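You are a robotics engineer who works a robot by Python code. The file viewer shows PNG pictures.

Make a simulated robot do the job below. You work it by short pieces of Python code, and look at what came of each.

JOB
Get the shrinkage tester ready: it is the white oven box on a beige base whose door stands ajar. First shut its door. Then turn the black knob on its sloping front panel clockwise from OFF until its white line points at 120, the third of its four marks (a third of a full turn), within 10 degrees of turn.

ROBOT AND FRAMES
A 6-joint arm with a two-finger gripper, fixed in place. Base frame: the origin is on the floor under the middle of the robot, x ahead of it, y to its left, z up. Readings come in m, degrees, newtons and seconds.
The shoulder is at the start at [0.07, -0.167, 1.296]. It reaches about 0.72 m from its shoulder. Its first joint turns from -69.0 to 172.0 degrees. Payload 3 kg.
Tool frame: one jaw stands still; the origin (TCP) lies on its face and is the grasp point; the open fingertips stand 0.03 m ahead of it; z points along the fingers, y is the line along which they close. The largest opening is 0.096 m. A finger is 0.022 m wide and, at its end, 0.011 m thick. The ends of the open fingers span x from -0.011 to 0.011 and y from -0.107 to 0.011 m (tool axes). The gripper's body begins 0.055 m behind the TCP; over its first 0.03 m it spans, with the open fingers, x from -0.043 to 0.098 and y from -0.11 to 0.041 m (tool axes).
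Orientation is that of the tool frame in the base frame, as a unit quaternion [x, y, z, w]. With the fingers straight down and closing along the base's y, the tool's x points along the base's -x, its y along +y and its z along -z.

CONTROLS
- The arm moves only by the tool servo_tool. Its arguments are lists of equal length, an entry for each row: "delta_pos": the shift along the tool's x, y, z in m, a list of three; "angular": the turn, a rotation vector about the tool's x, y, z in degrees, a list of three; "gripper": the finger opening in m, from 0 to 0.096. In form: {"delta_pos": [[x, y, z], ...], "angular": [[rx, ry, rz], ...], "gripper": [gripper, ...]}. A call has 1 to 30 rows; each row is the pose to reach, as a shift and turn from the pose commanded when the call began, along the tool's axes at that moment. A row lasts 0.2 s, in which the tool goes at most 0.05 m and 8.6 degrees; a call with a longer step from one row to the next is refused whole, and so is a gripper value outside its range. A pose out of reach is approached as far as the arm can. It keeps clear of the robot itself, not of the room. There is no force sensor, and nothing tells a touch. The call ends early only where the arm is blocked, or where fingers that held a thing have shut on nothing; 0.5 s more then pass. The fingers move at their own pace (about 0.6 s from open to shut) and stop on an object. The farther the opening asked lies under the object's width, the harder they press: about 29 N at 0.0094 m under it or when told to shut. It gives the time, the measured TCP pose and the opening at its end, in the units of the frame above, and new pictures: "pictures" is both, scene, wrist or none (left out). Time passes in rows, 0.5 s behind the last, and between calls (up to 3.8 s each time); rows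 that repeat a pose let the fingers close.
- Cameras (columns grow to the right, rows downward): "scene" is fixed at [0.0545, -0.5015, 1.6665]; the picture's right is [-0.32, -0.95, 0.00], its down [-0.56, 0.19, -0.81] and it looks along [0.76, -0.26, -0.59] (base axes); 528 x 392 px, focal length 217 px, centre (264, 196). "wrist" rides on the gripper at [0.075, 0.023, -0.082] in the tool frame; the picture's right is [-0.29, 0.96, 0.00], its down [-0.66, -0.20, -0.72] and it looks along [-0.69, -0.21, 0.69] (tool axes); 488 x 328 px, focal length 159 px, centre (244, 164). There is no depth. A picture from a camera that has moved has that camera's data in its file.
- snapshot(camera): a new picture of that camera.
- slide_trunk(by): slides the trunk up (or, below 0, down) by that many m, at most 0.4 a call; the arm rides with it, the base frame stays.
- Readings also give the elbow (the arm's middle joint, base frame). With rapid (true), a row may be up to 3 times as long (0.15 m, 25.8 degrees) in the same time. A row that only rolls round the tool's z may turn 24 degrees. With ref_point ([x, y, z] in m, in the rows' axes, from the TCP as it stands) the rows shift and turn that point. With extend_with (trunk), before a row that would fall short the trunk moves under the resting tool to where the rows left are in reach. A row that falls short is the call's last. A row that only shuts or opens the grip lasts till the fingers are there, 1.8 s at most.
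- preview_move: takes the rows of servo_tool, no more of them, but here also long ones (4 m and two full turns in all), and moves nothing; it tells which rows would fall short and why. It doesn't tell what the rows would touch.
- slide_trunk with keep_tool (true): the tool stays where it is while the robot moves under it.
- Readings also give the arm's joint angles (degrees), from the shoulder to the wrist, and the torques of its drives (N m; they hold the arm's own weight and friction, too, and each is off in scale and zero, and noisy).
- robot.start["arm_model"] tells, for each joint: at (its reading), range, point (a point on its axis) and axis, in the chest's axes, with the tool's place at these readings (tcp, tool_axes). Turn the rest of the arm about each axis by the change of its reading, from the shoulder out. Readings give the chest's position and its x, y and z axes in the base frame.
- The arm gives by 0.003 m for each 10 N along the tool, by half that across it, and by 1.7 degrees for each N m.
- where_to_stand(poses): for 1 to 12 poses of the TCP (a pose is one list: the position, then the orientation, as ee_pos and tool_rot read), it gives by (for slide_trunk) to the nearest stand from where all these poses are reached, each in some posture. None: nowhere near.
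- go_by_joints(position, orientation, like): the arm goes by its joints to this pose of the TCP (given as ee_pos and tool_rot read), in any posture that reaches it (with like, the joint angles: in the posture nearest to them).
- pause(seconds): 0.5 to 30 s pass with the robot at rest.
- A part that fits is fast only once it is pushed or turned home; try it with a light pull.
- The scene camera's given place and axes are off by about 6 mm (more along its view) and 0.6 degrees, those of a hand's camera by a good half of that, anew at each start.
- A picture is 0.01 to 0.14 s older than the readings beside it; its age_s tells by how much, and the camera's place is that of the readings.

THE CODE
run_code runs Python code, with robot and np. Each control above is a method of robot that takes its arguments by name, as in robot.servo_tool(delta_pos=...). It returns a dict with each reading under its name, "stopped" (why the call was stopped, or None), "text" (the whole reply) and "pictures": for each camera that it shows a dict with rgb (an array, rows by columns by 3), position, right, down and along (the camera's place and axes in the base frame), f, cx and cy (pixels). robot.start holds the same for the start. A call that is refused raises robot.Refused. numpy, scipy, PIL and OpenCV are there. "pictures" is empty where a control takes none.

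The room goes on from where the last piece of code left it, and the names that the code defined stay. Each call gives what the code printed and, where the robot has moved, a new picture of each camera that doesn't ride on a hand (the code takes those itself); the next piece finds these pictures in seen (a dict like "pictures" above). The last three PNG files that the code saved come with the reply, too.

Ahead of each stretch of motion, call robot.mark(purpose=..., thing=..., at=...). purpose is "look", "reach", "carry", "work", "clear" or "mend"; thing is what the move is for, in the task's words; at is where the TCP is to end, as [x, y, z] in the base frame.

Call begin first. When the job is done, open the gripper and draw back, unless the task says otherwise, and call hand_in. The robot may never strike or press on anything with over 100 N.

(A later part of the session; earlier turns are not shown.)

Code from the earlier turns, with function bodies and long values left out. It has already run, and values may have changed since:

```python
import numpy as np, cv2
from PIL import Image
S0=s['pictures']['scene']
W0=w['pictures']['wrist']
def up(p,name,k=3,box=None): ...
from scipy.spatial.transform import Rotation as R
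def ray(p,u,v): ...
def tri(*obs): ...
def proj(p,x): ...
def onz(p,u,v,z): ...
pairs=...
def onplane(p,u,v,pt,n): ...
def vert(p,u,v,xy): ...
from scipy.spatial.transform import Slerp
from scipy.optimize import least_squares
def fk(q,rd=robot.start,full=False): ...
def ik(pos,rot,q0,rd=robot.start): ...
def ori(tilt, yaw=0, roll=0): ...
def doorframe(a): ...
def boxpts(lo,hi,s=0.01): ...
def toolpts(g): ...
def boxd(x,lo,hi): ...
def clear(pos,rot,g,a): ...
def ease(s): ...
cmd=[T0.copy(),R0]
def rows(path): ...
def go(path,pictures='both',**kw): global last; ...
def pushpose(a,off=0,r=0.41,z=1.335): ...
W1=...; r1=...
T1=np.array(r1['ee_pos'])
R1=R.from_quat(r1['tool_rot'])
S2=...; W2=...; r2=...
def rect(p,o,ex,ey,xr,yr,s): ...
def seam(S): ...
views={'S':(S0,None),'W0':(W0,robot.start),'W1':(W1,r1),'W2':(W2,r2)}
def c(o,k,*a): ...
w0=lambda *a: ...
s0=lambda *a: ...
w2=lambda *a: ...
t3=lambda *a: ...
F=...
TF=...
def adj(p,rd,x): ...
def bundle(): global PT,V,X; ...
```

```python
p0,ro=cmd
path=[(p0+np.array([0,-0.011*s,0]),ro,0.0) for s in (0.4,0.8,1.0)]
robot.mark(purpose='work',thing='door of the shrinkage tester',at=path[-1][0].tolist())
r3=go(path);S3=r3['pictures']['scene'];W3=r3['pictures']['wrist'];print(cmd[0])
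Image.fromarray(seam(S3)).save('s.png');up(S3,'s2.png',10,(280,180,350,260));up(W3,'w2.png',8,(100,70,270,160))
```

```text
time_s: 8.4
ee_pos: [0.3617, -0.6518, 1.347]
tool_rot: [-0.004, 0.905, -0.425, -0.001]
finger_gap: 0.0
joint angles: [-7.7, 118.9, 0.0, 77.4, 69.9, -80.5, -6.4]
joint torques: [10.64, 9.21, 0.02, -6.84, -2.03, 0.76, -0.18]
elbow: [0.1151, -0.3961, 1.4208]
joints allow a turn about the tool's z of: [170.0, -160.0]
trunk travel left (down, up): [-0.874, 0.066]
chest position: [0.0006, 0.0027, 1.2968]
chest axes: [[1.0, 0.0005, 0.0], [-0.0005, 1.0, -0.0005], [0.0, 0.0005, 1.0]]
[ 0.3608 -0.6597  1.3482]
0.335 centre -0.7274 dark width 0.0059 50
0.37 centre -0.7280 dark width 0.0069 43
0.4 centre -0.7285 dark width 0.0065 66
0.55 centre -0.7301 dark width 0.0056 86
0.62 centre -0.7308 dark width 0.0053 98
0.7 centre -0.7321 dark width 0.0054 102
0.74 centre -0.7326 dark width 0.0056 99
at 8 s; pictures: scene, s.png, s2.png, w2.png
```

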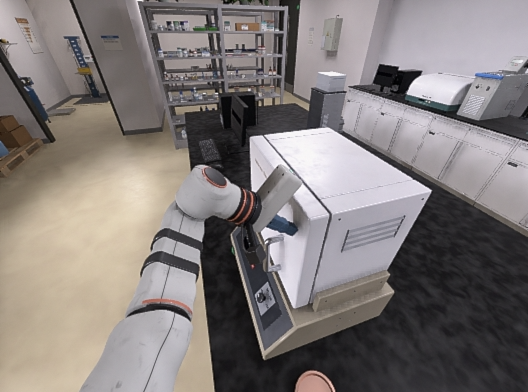

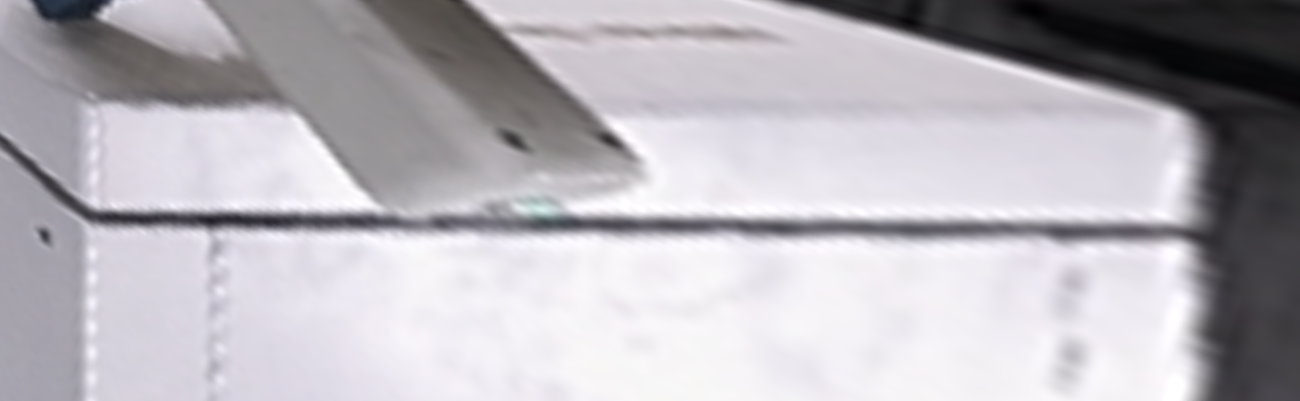

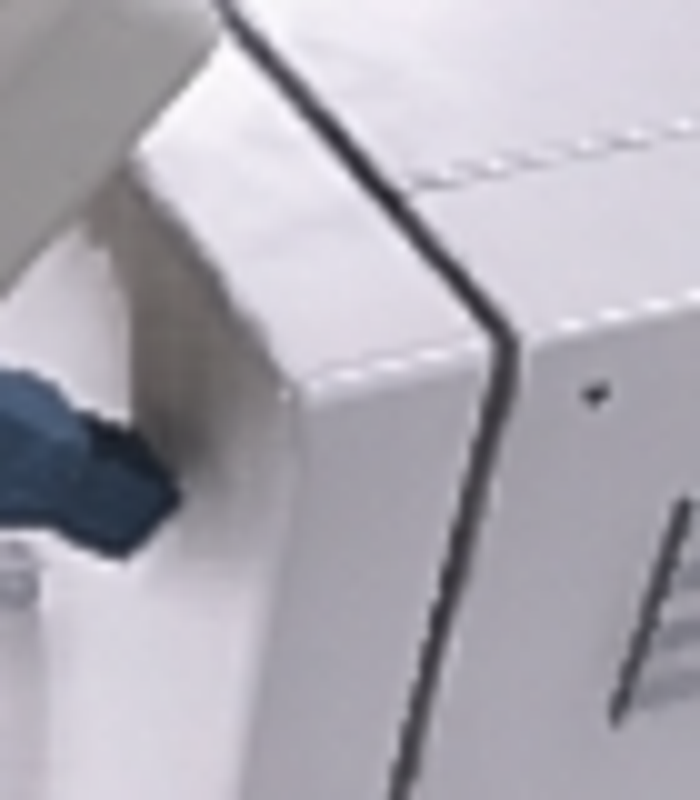

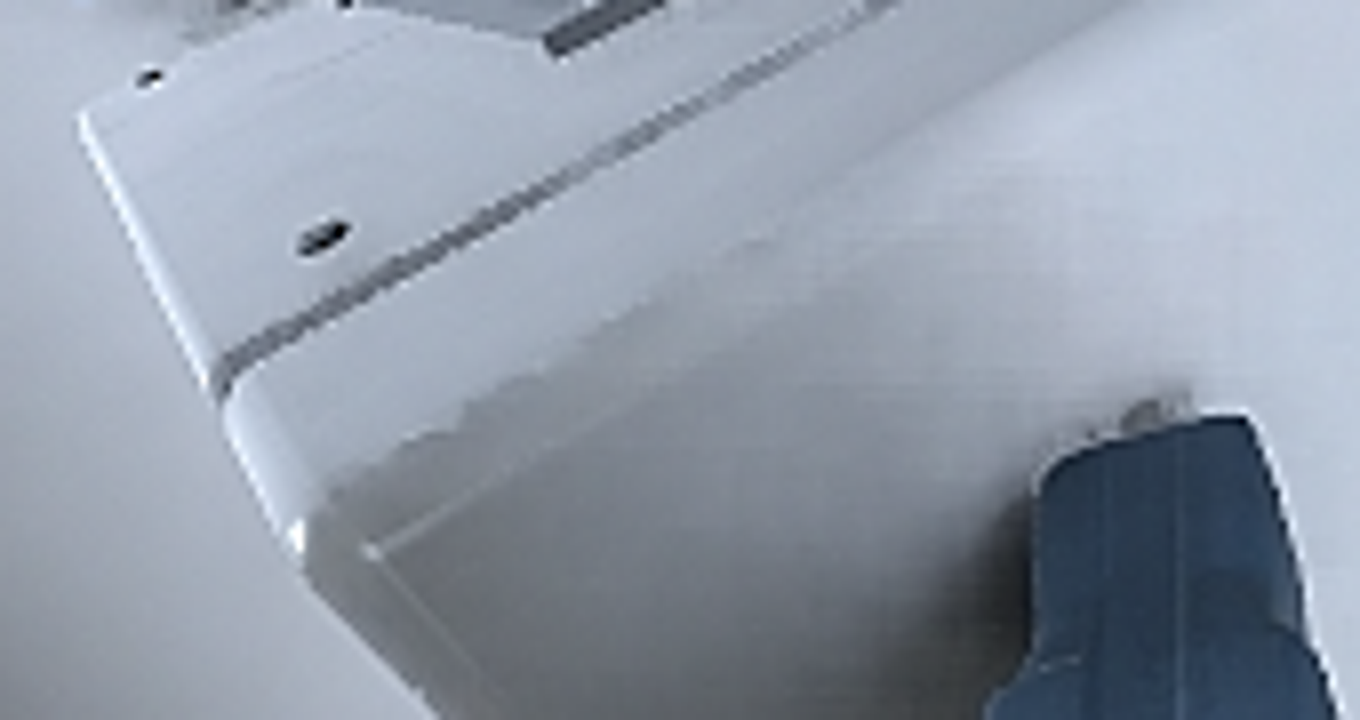

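```python
print('handle bar',tri((V['S'],*c((235,225),10,305,450)),(V['W2'],*t3(1185,270))),tri((V['S'],*c((235,225),10,315,175)),(V['W2'],*t3(1030,425))))
PC=np.mean([PT[k] for k in('p_ln','p_hn','p_hf','p_lf')],0)
tilt=49.5;N_=-ori(tilt).apply([0,0,1]);K=PT['knob'];print(PC,K,(K-PC)@N_)
cmd[0]=cmd[0]+np.array([0.0008,0.002,-0.0007])
rg=ori(tilt,0,30);pre=K+N_*0.062+rg.apply([0,0.022,0]);dz=0.28
top=pre+[0,0,dz];p0,ro=cmd
N=11;path=[];q=r3['joint angles']
c1=p0+np.array([0,0.045,0]);c2=top+np.array([-0.015,0.0,0.03])
for i in range(1,N+1):
    s=ease(i/N)
    p=(1-s)**3*p0+3*(1-s)**2*s*c1+3*(1-s)*s*s*c2+s**3*top
    r=Slerp([0,1],R.concatenate([ro,rg]))(s);g=float(np.clip((i-3)/6,0,1)*0.046)
    path.append((p,r,g));q,e=ik(p,r,q);print(p,np.round(q),clear(p,r,g,0))
print([clear(pre+[0,0,d],rg,0.046,0).min().round(3) for d in np.linspace(0,dz,8)])
pv=robot.preview_move(**rows(path))['text'];print(pv)
```

```text
handle bar (array([ 0.4115, -0.6282,  1.1372]), [0.0015, 0.0015]) (array([ 0.4188, -0.6318,  1.2412]), [0.0012, 0.0012])
[ 0.4142 -0.6261  0.9792] [ 0.4126 -0.6088  0.9949] 0.02344504273677426
[ 0.3617 -0.6545  1.3475] [ -9. 119.   0.  77.  70. -80.  -5.] [0.0003 0.0397 0.0531 0.0851]
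[ 0.3626 -0.6456  1.3471] [ -7. 119.   0.  79.  70. -81.  -2.] [0.009  0.0391 0.0598 0.0899]
[ 0.3658 -0.6317  1.3458] [ -6. 119.  -0.  83.  69. -83.   3.] [0.0226 0.0374 0.0695 0.0983]
[ 0.3722 -0.6144  1.343 ] [ -6. 120.   0.  86.  70. -85.  10.] [0.0347 0.0343 0.081  0.1097]
[ 0.3815 -0.5957  1.3384] [ -8. 123.   0.  89.  73. -85.  18.] [0.0483 0.0369 0.0921 0.1211]
[ 0.3926 -0.5782  1.3319] [-10. 126.   0.  91.  75. -84.  26.] [0.0609 0.0454 0.1012 0.1304]
[ 0.4035 -0.5642  1.3241] [-13. 129.   0.  92.  78. -82.  33.] [0.0702 0.0514 0.1071 0.136 ]
[ 0.4127 -0.5551  1.3158] [-16. 131.   0.  93.  80. -80.  39.] [0.075  0.053  0.1105 0.1375]
[ 0.419  -0.5506  1.3082] [-18. 133.  -0.  93.  81. -79.  44.] [0.0754 0.0512 0.1113 0.136 ]
[ 0.4225 -0.5493  1.3028] [-19. 133.   0.  93.  82. -78.  46.] [0.0771 0.0485 0.1106 0.1334]
[ 0.4236 -0.5492  1.3007] [-19. 133.  -0.  92.  82. -78.  47.] [0.0773 0.0471 0.1101 0.1321]
[np.float64(0.037), np.float64(0.025), np.float64(0.025), np.float64(0.025), np.float64(0.025), np.float64(0.025), np.float64(0.025), np.float64(0.047)]
every row is in reach
at 8 s; pictures: scene
```

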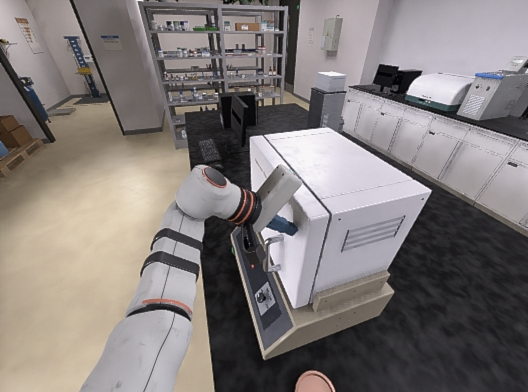

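```python
pre=K+N_*0.072+rg.apply([0,0.022,0]);top=pre+[0,0,dz]
N=9;path=[]
c1=p0+np.array([0,0.045,0]);c2=top+np.array([-0.015,0.0,0.025])
for i in range(1,N+1):
    s=ease(i/N)
    p=(1-s)**3*p0+3*(1-s)**2*s*c1+3*(1-s)*s*s*c2+s**3*top
    path.append((p,Slerp([0,1],R.concatenate([ro,rg]))(s),float(np.clip((i-3)/3,0,1)*0.046)))
robot.mark(purpose='reach',thing='black knob',at=pre.tolist())
r4=go(path,pictures='wrist');W4=r4['pictures']['wrist'];print(cmd[0])
if not r4['stopped'] and np.linalg.norm(r4['ee_pos']-top)<0.008:
    r5=robot.slide_trunk(by=-dz);print(r5['text'])
    W5=robot.snapshot(camera='wrist')['pictures']['wrist'];S5=robot.snapshot(camera='scene')['pictures']['scene']
    up(W4,'w2.png',3);up(W5,'w.png',3);up(S5,'s.png',3)
```

```text
time_s: 10.6
ee_pos: [0.4223, -0.5418, 1.3072]
tool_rot: [0.237, 0.876, -0.406, 0.107]
finger_gap: 0.0455
joint angles: [-17.7, 134.9, 0.0, 94.4, 83.0, -79.4, 48.2]
joint torques: [11.88, 5.61, 0.1, -5.67, -0.94, -0.41, -0.26]
elbow: [0.1534, -0.3535, 1.4658]
joints allow a turn about the tool's z of: [120.0, -220.0]
trunk travel left (down, up): [-0.874, 0.066]
chest position: [-0.0004, -0.0034, 1.2963]
chest axes: [[1.0, 0.0, -0.0005], [0.0, 1.0, 0.0025], [0.0005, -0.0025, 1.0]]
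[ 0.4236 -0.5416  1.3072]
time_s: 14.6
ee_pos: [0.4225, -0.5417, 1.0284]
tool_rot: [0.237, 0.876, -0.406, 0.107]
finger_gap: 0.0455
joint angles: [-17.6, 134.8, 0.0, 94.3, 82.9, -79.4, 48.0]
joint torques: [11.77, 5.63, -0.08, -4.99, -1.01, -0.48, -0.15]
elbow: [0.1496, -0.3521, 1.1856]
trunk travel left (down, up): [-0.594, 0.346]
chest position: [-0.0005, -0.0019, 1.0183]
chest axes: [[1.0, 0.0, -0.0005], [0.0, 1.0, 0.0025], [0.0005, -0.0025, 1.0]]
at 15 s; pictures: scene, w2.png, w.png, s.png
```

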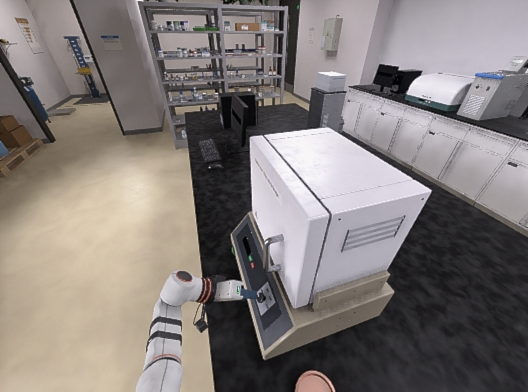

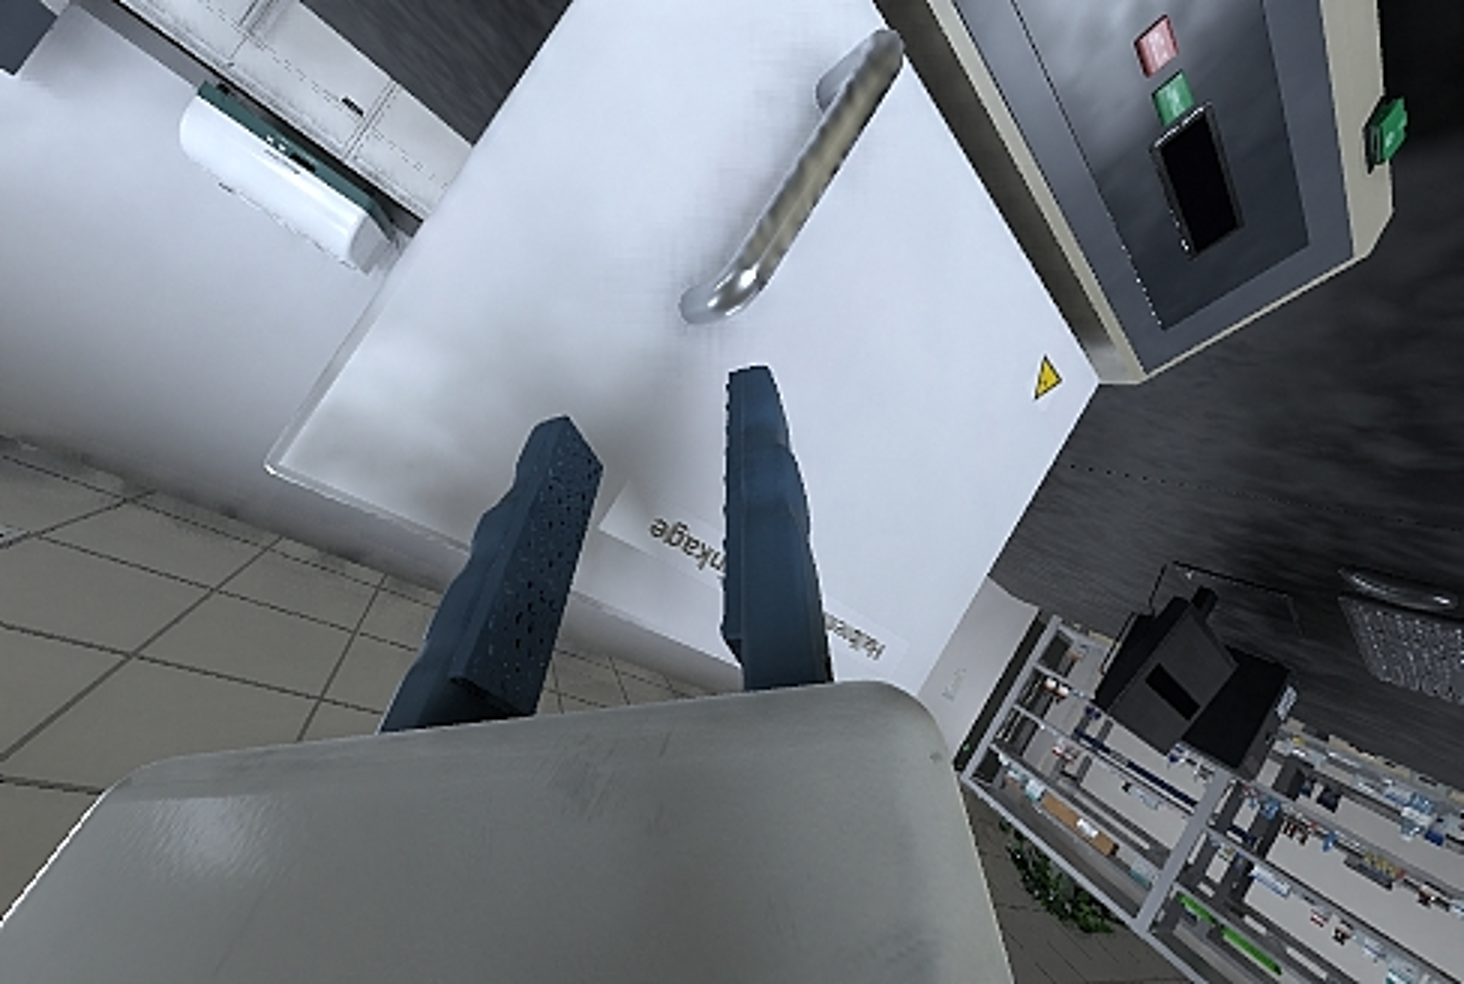

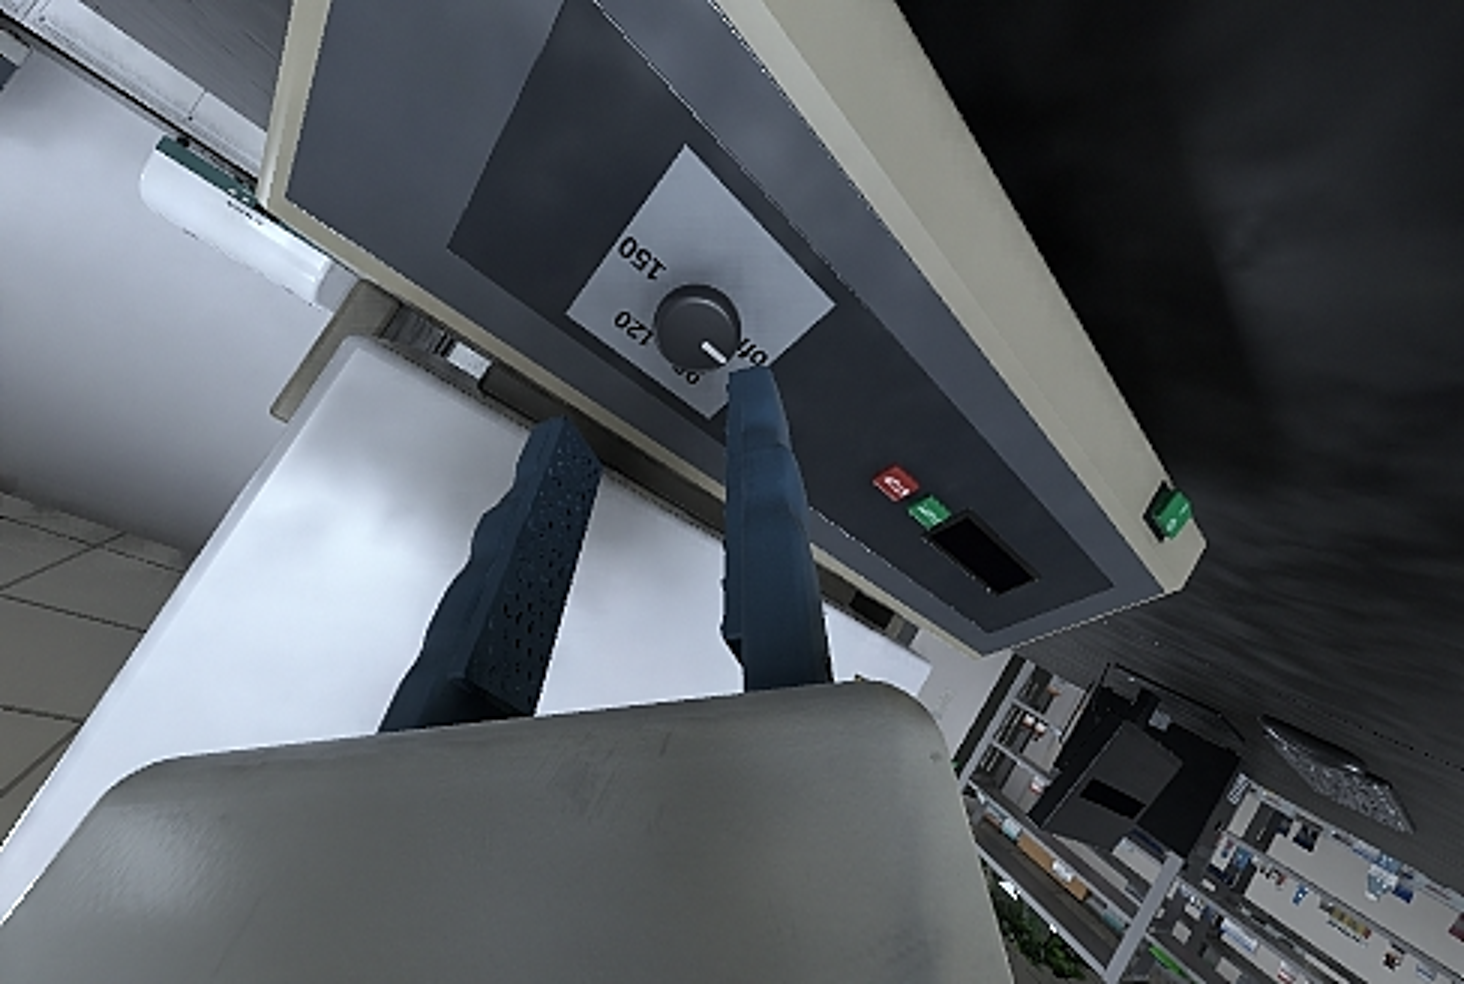

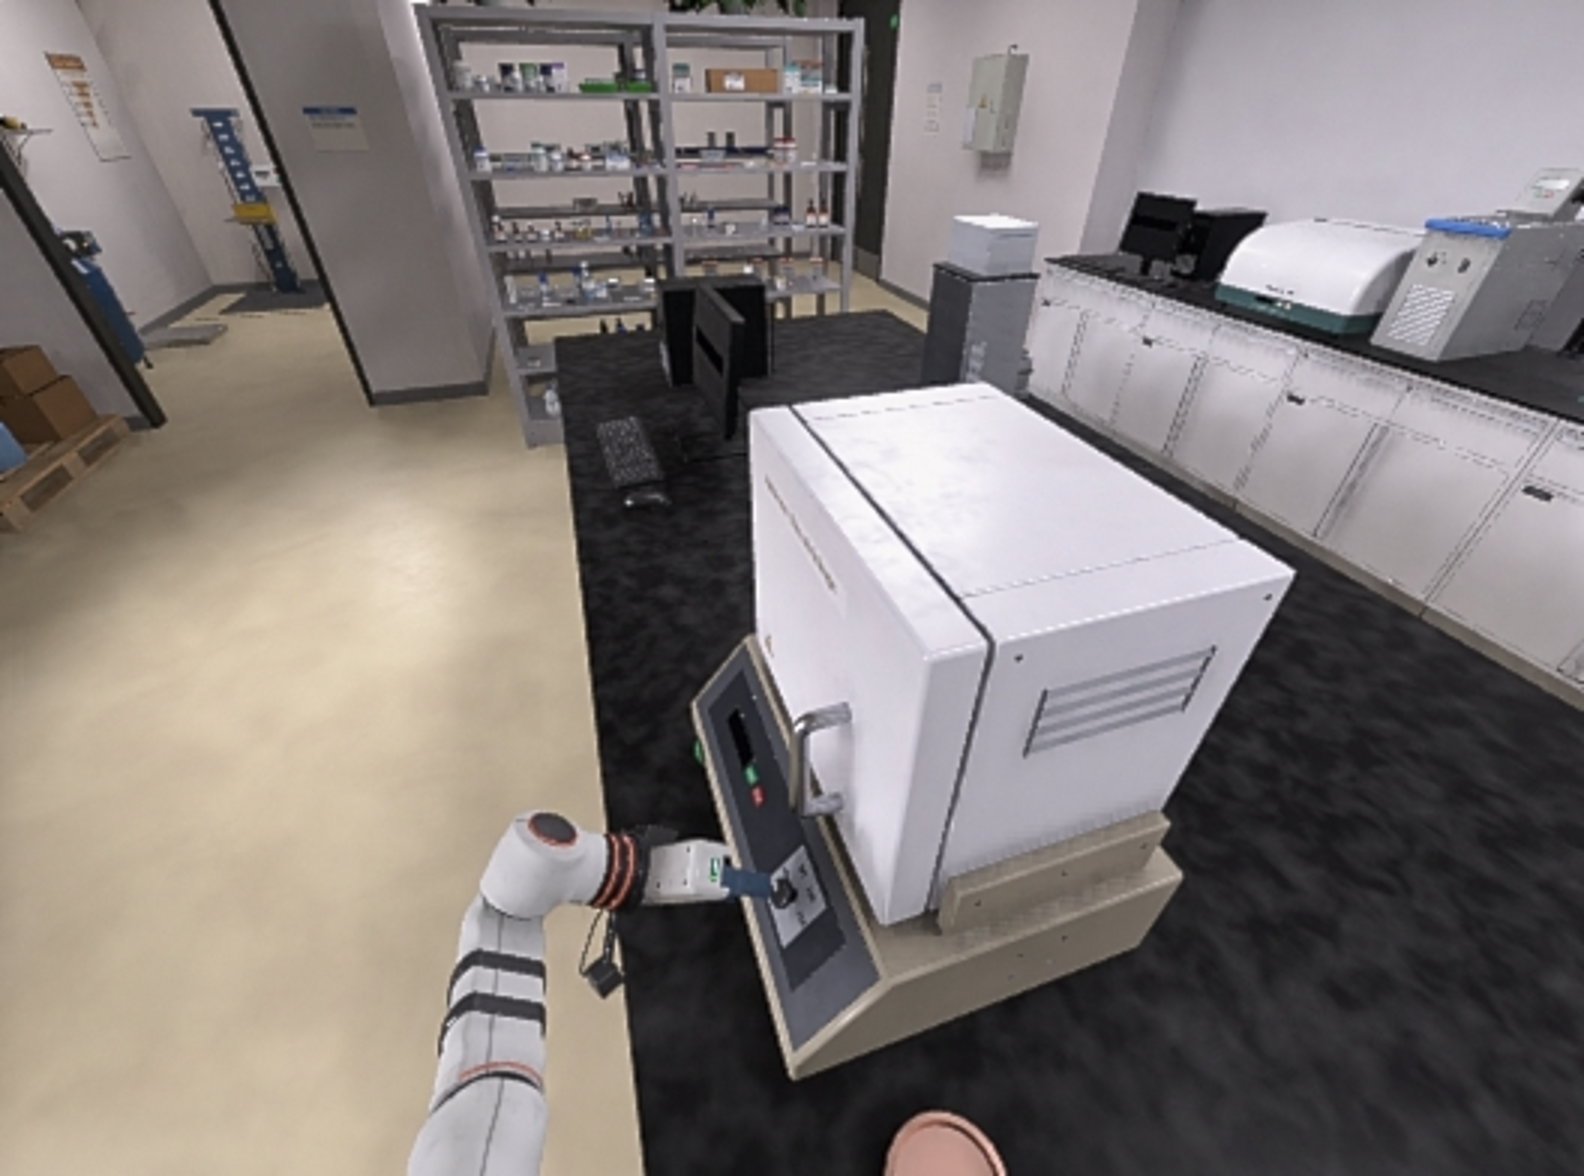

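```python
up(W5,'w.png',10,(140,40,290,150));up(W5,'w2.png',8,(280,140,410,230));up(W4,'s.png',8,(340,0,480,140))
```

```text
at 15 s; pictures: w.png, w2.png, s.png
```

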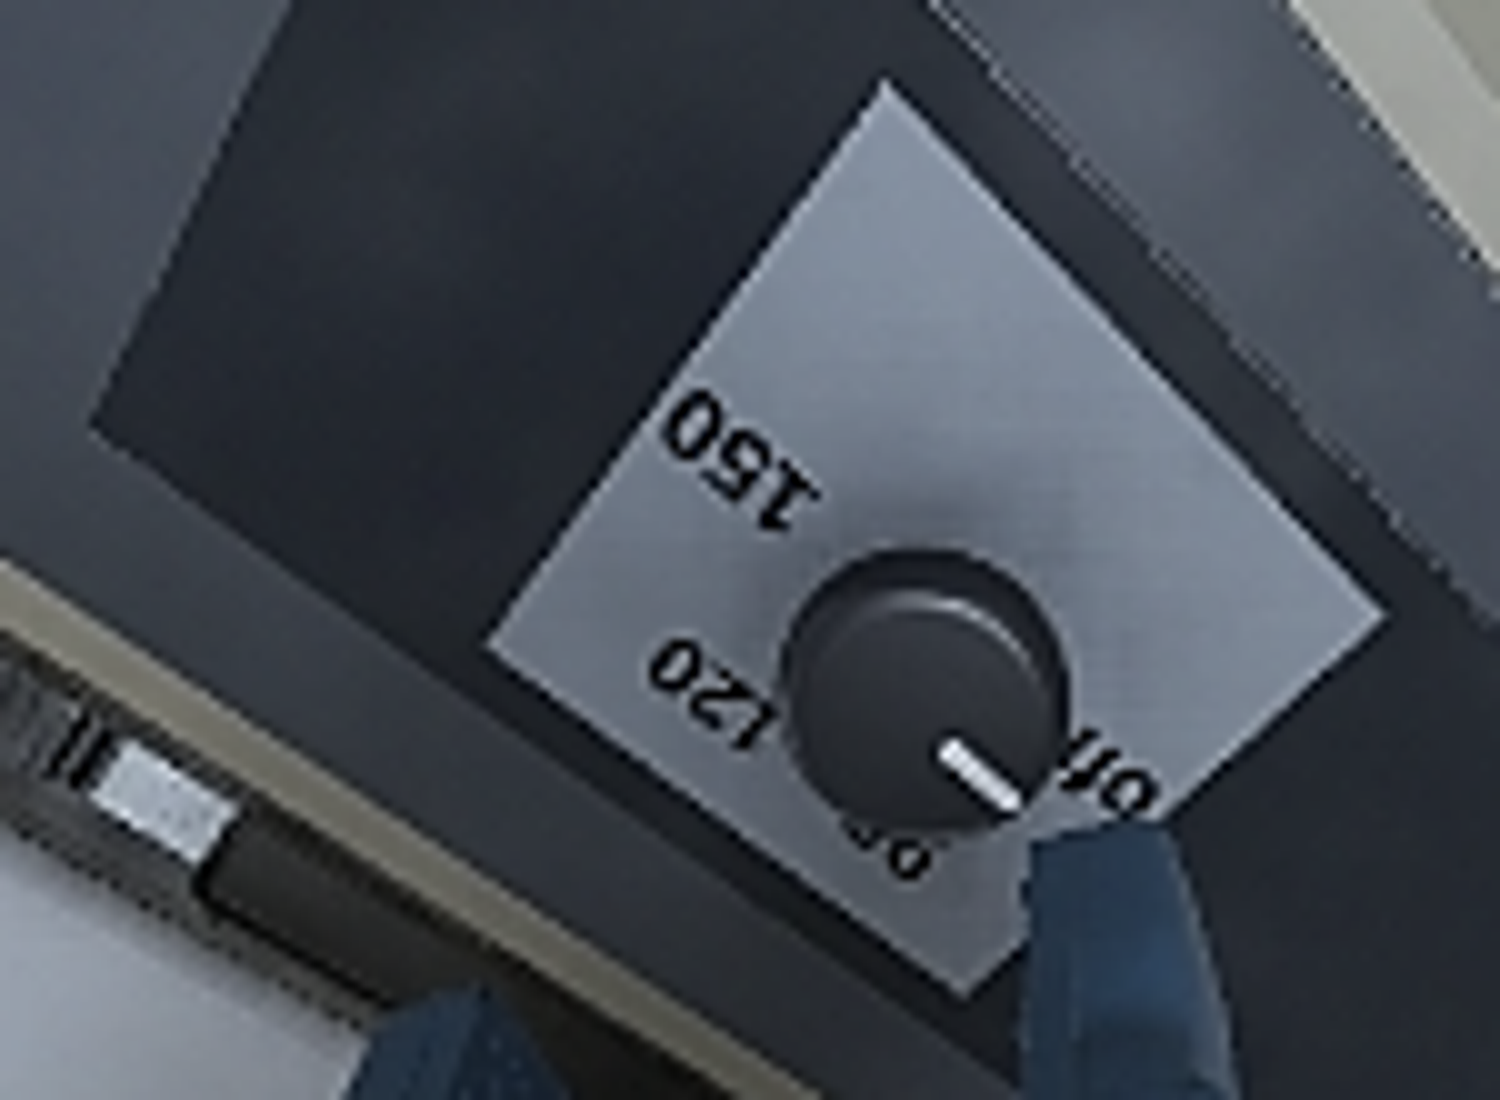

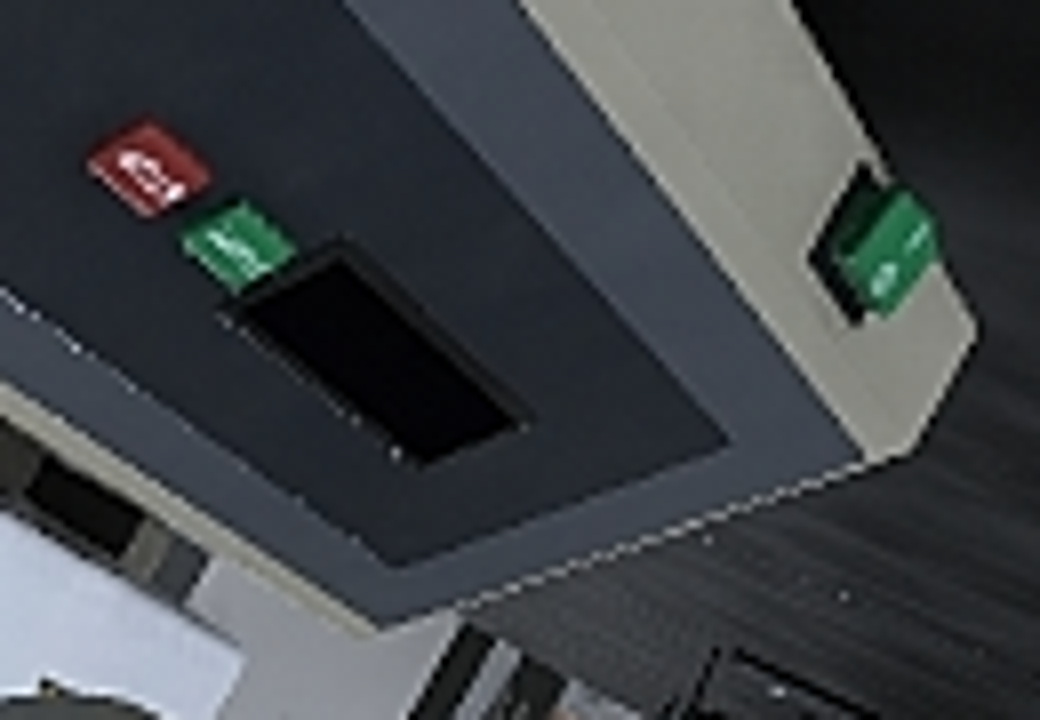

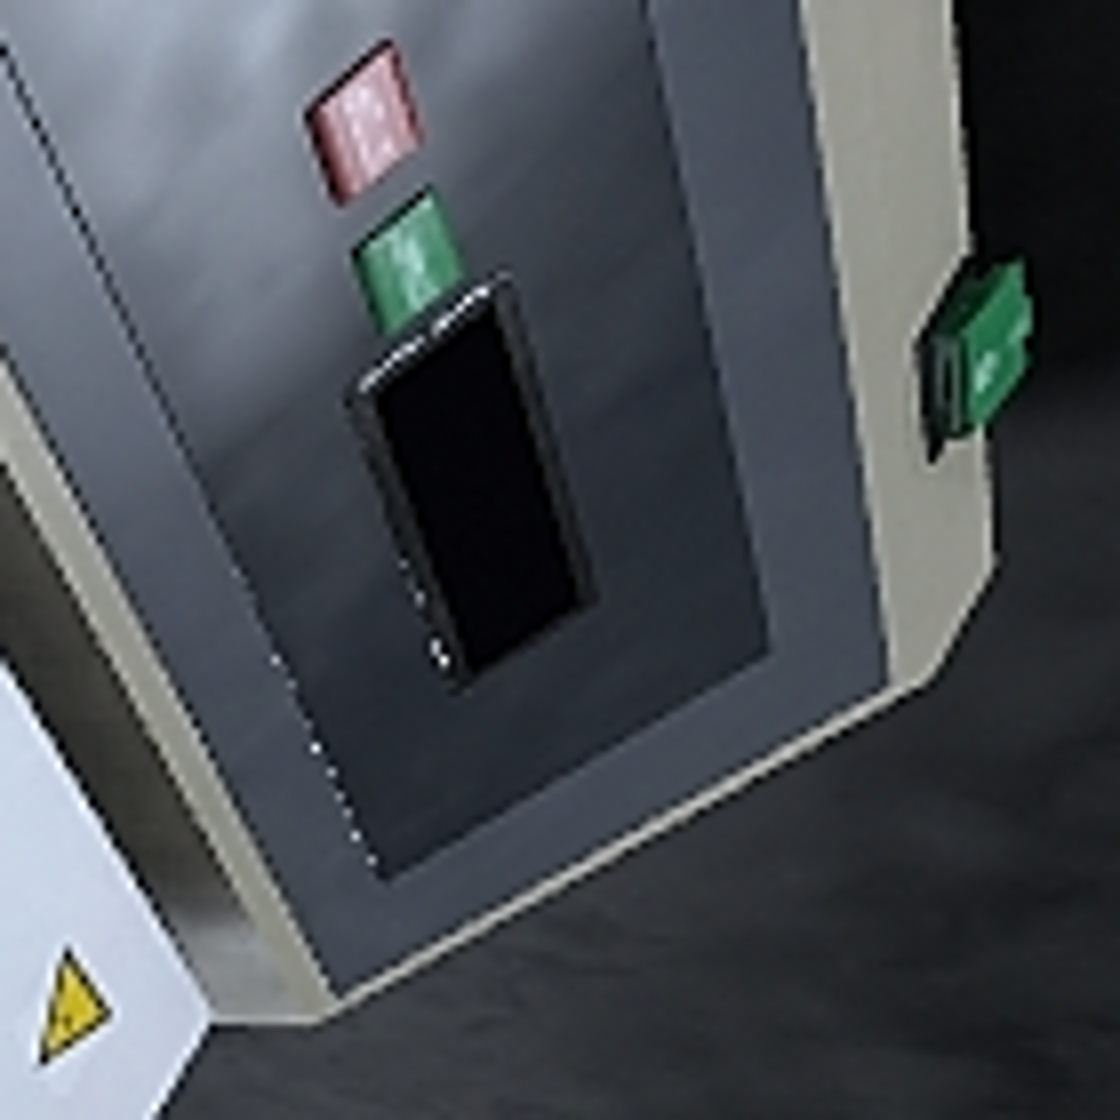

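```python
views['W4']=(W4,r4);views['W5']=(W5,r5)
a5=lambda *a:c((140,40),10,*a);b5=lambda *a:c((280,140),8,*a);a4=lambda *a:c((340,0),8,*a)
F['p_ln']['W5']=a5(885,77);F['p_hn']['W5']=a5(484,646);F['p_hf']['W5']=a5(962,997);F['p_lf']['W5']=a5(1390,615)
F['knob']['W5']=a5(920,718);F['dk2']['W5']=a5(88,428);F['panel hi']['W5']=t3(285,195)
F['red']['W5']=b5(150,172);F['green']['W5']=b5(240,250);F['red']['W4']=a4(366,125);F['green']['W4']=a4(412,268)
F['dk3']={'W5':b5(733,441),'W4':a4(772,650)};F['dk4']={'W5':b5(393,570),'W4':a4(386,884)}
F['dk5']={'W5':b5(866,456),'W4':a4(890,681)};F['dk6']={'W5':b5(380,626),'W4':a4(337,999)}
F['hf_top']['W4']=t3(697,305);F['hf_bot']['W4']=t3(832,92)
bundle()
pl=np.array([PT[k] for k in('dk1','dk2','dk3','dk4','dk5','dk6','panel lo','panel hi')]);u,s,vt=np.linalg.svd(pl-pl.mean(0));print(vt[2],(pl-pl.mean(0))@vt[2],np.degrees(np.arccos(abs(vt[2][2]))))
pl=np.array([PT[k] for k in('p_ln','p_hn','p_hf','p_lf')]);u,s,v2=np.linalg.svd(pl-pl.mean(0));print(v2[2],pl.mean(0),np.degrees(np.arccos(abs(v2[2][2]))),np.linalg.norm(pl-np.roll(pl,1,0),axis=1))
```

```text
rms 0.5591349110453443 2.4534783574344488 [ 0.0119 -0.0022  0.0022] [-0.3429  0.5514  0.2427] [ 0.0006 -0.0005  0.0047] [ 0.2921  0.3256 -0.3927]
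p_ln [ 0.3779 -0.6041  0.9433] [[-0.0, -0.6], [-0.0, -0.3], [0.0, 0.0]]
p_hn [ 0.3785 -0.651   1.0001] [[-0.4, -0.5], [-0.0, -0.1], [0.1, 0.1], [0.1, 0.0]]
p_hf [ 0.452  -0.6504  0.9999] [[0.1, 0.2], [0.0, 0.0], [-0.0, -0.3], [0.1, 0.1]]
p_lf [ 0.4516 -0.6034  0.943 ] [[0.7, 1.0], [0.1, 0.3], [-0.0, -0.1], [-0.1, -0.0]]
knob [ 0.4143 -0.61    0.9855] [[0.8, 0.6], [-0.2, -0.0], [-0.2, -0.4], [-0.1, -0.0]]
screw [ 0.3206 -0.7486  1.3741] [[-0.0, -0.1], [0.0, -0.0]]
screw2 [ 0.3211 -0.9667  1.3742] [[-0.0, -0.0], [0.0, -0.0]]
boxback [ 0.3235 -0.9853  1.3919] [[-0.1, -0.2], [0.0, -0.1]]
hf_top [ 0.4294 -0.6833  1.231 ] [[0.0, -0.4], [0.5, -1.2], [0.1, 1.3]]
hf_bot [ 0.4283 -0.6821  1.0999] [[0.1, 0.0], [0.3, -0.8], [0.2, 0.9]]
dk1 [ 0.3343 -0.5993  0.9423] [[-0.0, 0.1], [-0.0, 0.1]]
dk2 [ 0.3362 -0.6554  1.0058] [[-0.0, -0.3], [-0.0, -0.1], [0.0, 0.1]]
red [ 0.5473 -0.6241  0.9736] [[0.2, 0.1], [0.0, -0.1], [-0.1, 0.0], [0.2, 0.2]]
green [ 0.5801 -0.624   0.9735] [[-0.3, 0.3], [-0.2, 0.0], [-0.1, -0.0], [0.1, -0.0]]
dto [ 0.4034 -0.4724  1.3888] [[-0.5, -0.5], [0.0, -0.2]]
dti [ 0.3837 -0.5103  1.3894] [[0.1, 0.2], [-0.0, 0.1]]
dfo [ 0.775  -0.6869  1.3902] [[0.1, 0.1], [-0.0, 0.2]]
panel lo [ 0.2915 -0.5876  0.9178] [[-0.1, 0.5], [-0.1, 0.4]]
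panel hi [ 0.2907 -0.6709  1.0207] [[0.5, 0.4], [0.4, 0.1], [-0.1, 0.1]]
door bottom outer [ 0.4006 -0.4732  1.0532] [[-0.0, -0.5], [-0.0, -0.4]]
door bottom inner [ 0.3824 -0.5105  1.0504] [[-0.0, -0.3], [0.0, -0.2]]
box bottom front [ 0.3214 -0.7323  1.0522] [[-0.0, -0.3], [-0.0, -0.2]]
box bottom front inner [ 0.3675 -0.732   1.0505] [[-0.0, -0.4], [-0.0, -0.3]]
dk3 [ 0.743  -0.5997  0.9346] [[0.1, 0.0], [-0.1, -0.0]]
dk4 [ 0.7424 -0.6552  1.004 ] [[0.3, 0.1], [-0.3, -0.1]]
dk5 [ 0.7771 -0.587   0.9179] [[0.0, 0.0], [-0.0, -0.0]]
dk6 [ 0.7795 -0.6709  1.0184] [[0.2, 0.1], [-0.2, -0.1]]
[ 0.0097  0.0124  0.0294  0.0102 -0.0073  0.0289]
[-0.0037 -0.771  -0.6369] [-0.0038 -0.001  -0.0001 -0.0015  0.0006  0.0013  0.0029  0.0016] 50.44050571002686
[ 0.0051 -0.771  -0.6368] [ 0.415  -0.6272  0.9715] 50.44885773762591 [0.0737 0.0737 0.0734 0.0739]
at 15 s; pictures: none, as the robot has not moved
```

```python
ims=[np.array(Image.fromarray(np.clip(w['rgb'][110:180,115:275].astype(float)*1.6,0,255).astype(np.uint8)).resize((1280,560),Image.BICUBIC)) for w in (W0,W4,W1)]
Image.fromarray(np.vstack(ims)).save('w.png')
```

```text
at 15 s; pictures: w.png
```

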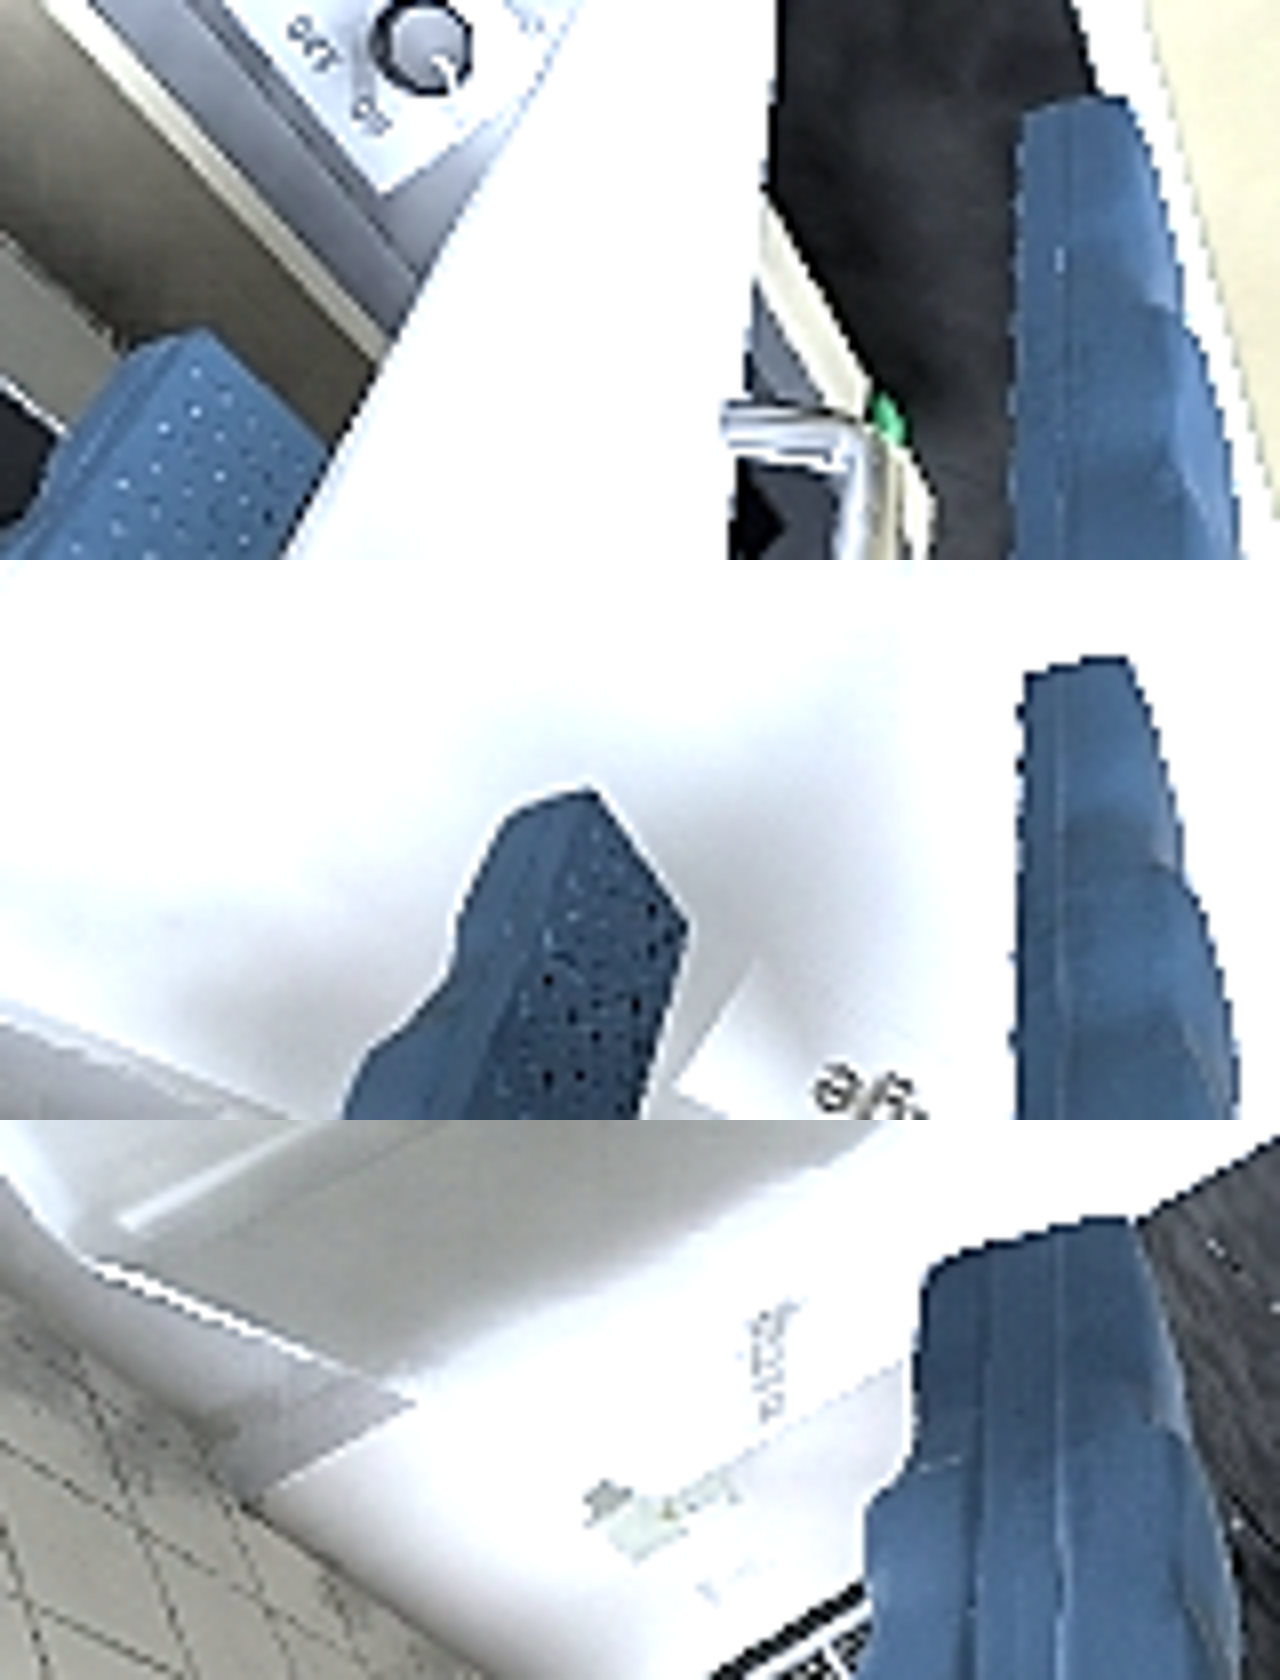

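```python
fc=lambda *a:c((115,110),8,*a)
PADS=[(1,0,fc(1025,114)),(1,-0.096,fc(207,326)),(1,-0.0457,fc(593,226)),(-1,-0.0457,fc(688,365))]
def bundle():
    global X,PT,V
    names=list(F);vn=[k for k in views if k!='S'];n0=12+3*len(names);n1=n0+3*len(TF);n2=n1+2
    x0=np.r_[np.zeros(12),np.concatenate([tri(*[(views[v][0],*uv) for v,uv in F[k].items()])[0] for k in names]),np.concatenate([t[0] for t in TF]),0.0105,0.03,np.zeros(6*len(vn))]
    def mk(x):
        V={'S':adj(S0,None,x)}
        for i,k in enumerate(vn): V[k]=adj(*views[k],np.r_[x[:6],x[6:12]+x[n2+6*i:n2+6*i+6]])
        return V
    def f(x):
        V=mk(x);e=[x[0:3]/0.005,x[3:6]/np.radians(.5),x[6:9]/0.003,x[9:12]/np.radians(.3),(x[n1:n2]-[0.0105,0.03])/0.0007,x[n2:]/np.tile([.0005]*3+[.002]*3,len(vn))]
        Wc=adj(W1,r1,x)
        for i,k in enumerate(names):
            s=0.4 if k.startswith(('p_','screw','red','green','dk')) else 1.2
            for v,uv in F[k].items(): e.append((proj(V[v],x[12+3*i:15+3*i])-uv)/s)
        for j,(q,wuv,obs) in enumerate(TF):
            y=x[n0+3*j:][:3];e.append((y-q)/0.0012)
            e.append((proj(Wc,T1+R1.apply(y))-wuv)/1.0)
            for rd,uv in obs: e.append((proj(V['S'],rd['ee_pos']+R.from_quat(rd['tool_rot']).apply(y))-uv)/0.7)
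        for sg,y,uv in PADS: e.append((proj(Wc,T1+R1.apply([sg*x[n1],y,x[n1+1]]))-uv)/0.5)
        return np.concatenate(e)
    s=least_squares(f,x0,loss='soft_l1',x_scale=0.01);X=s.x;print('rms',np.sqrt(np.mean(s.fun**2)),np.abs(s.fun).max(),X[:3],np.degrees(X[3:6]),X[6:9],np.degrees(X[9:12]),X[n0:n2],s.fun[-8:])
    PT={k:X[12+3*i:15+3*i] for i,k in enumerate(names)};V=mk(X)
bundle()
pl=np.array([PT[k] for k in('dk1','dk2','dk3','dk4')]);u,s,vt=np.linalg.svd(pl-pl.mean(0));print(vt[2],np.degrees(np.arccos(abs(vt[2][2]))))
pl=np.array([PT[k] for k in('p_ln','p_hn','p_hf','p_lf')]);u,s,v2=np.linalg.svd(pl-pl.mean(0));PC=pl.mean(0);print(pl,v2[2],PC,np.degrees(np.arccos(abs(v2[2][2]))),np.linalg.norm(pl-np.roll(pl,1,0),axis=1))
tilt=50.3;N_=-ori(tilt).apply([0,0,1]);EX=np.array([-1.,0,0]);EY=np.cross(N_,EX);K=PT['knob'];print(K,(K-PC)@EX,(K-PC)@EY,(K-PC)@N_)
def overlay(p,box,k,circ):
    im=np.array(Image.fromarray(np.clip(p['rgb'][box[1]:box[3],box[0]:box[2]]*1.5,0,255).astype(np.uint8)).resize(((box[2]-box[0])*k,(box[3]-box[1])*k),Image.BICUBIC))
    for h,rr,col in circ:
        for a in np.radians(np.arange(0,360,8)):
            uv=(proj(p,PC+N_*h+rr*(EX*np.cos(a)+EY*np.sin(a)))-box[:2])*k;cv2.circle(im,tuple(int(round(t)) for t in uv),1,col,-1)
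    return im
circ=[(0.0225,0.0135,(255,0,0)),(0.008,0.015,(0,255,0))]
Image.fromarray(np.hstack([overlay(V['W5'],(208,85,258,135),14,circ),overlay(V['W2'],(434,18,484,68),14,circ)])).save('w.png')
Image.fromarray(np.hstack([rect(V['W5'],PC+N_*h,EX,EY,(-.045,.045),(-.045,.045),0.00015) for h in (0,0.0228)])).save('w2.png')
```

```text
rms 0.5052491022873932 2.6162839353629153 [ 0.0105 -0.0035  0.0045] [-0.1941  0.4997  0.1798] [ 0.0017 -0.0028  0.0037] [ 0.1418  0.1652 -0.3011] [ 0.0098  0.0106  0.0293  0.0105 -0.0094  0.0287  0.0103  0.03  ] [-1.3491  0.2109 -1.9018  0.5756  1.2696 -0.3637  0.8561 -0.4823]
[0.0047 0.7659 0.6429] 49.99203455767849
[[ 0.3771 -0.6039  0.9455]
 [ 0.3776 -0.651   1.0021]
 [ 0.451  -0.6504  1.0022]
 [ 0.4508 -0.6032  0.9453]] [ 0.006  -0.7693 -0.6389] [ 0.4141 -0.6271  0.9738] 50.28901780792313 [0.0737 0.0736 0.0734 0.0739]
[ 0.4133 -0.61    0.9876] 0.0007937555210746905 -0.00025417975541471043 0.022029133911341547
at 15 s; pictures: w.png, w2.png
```

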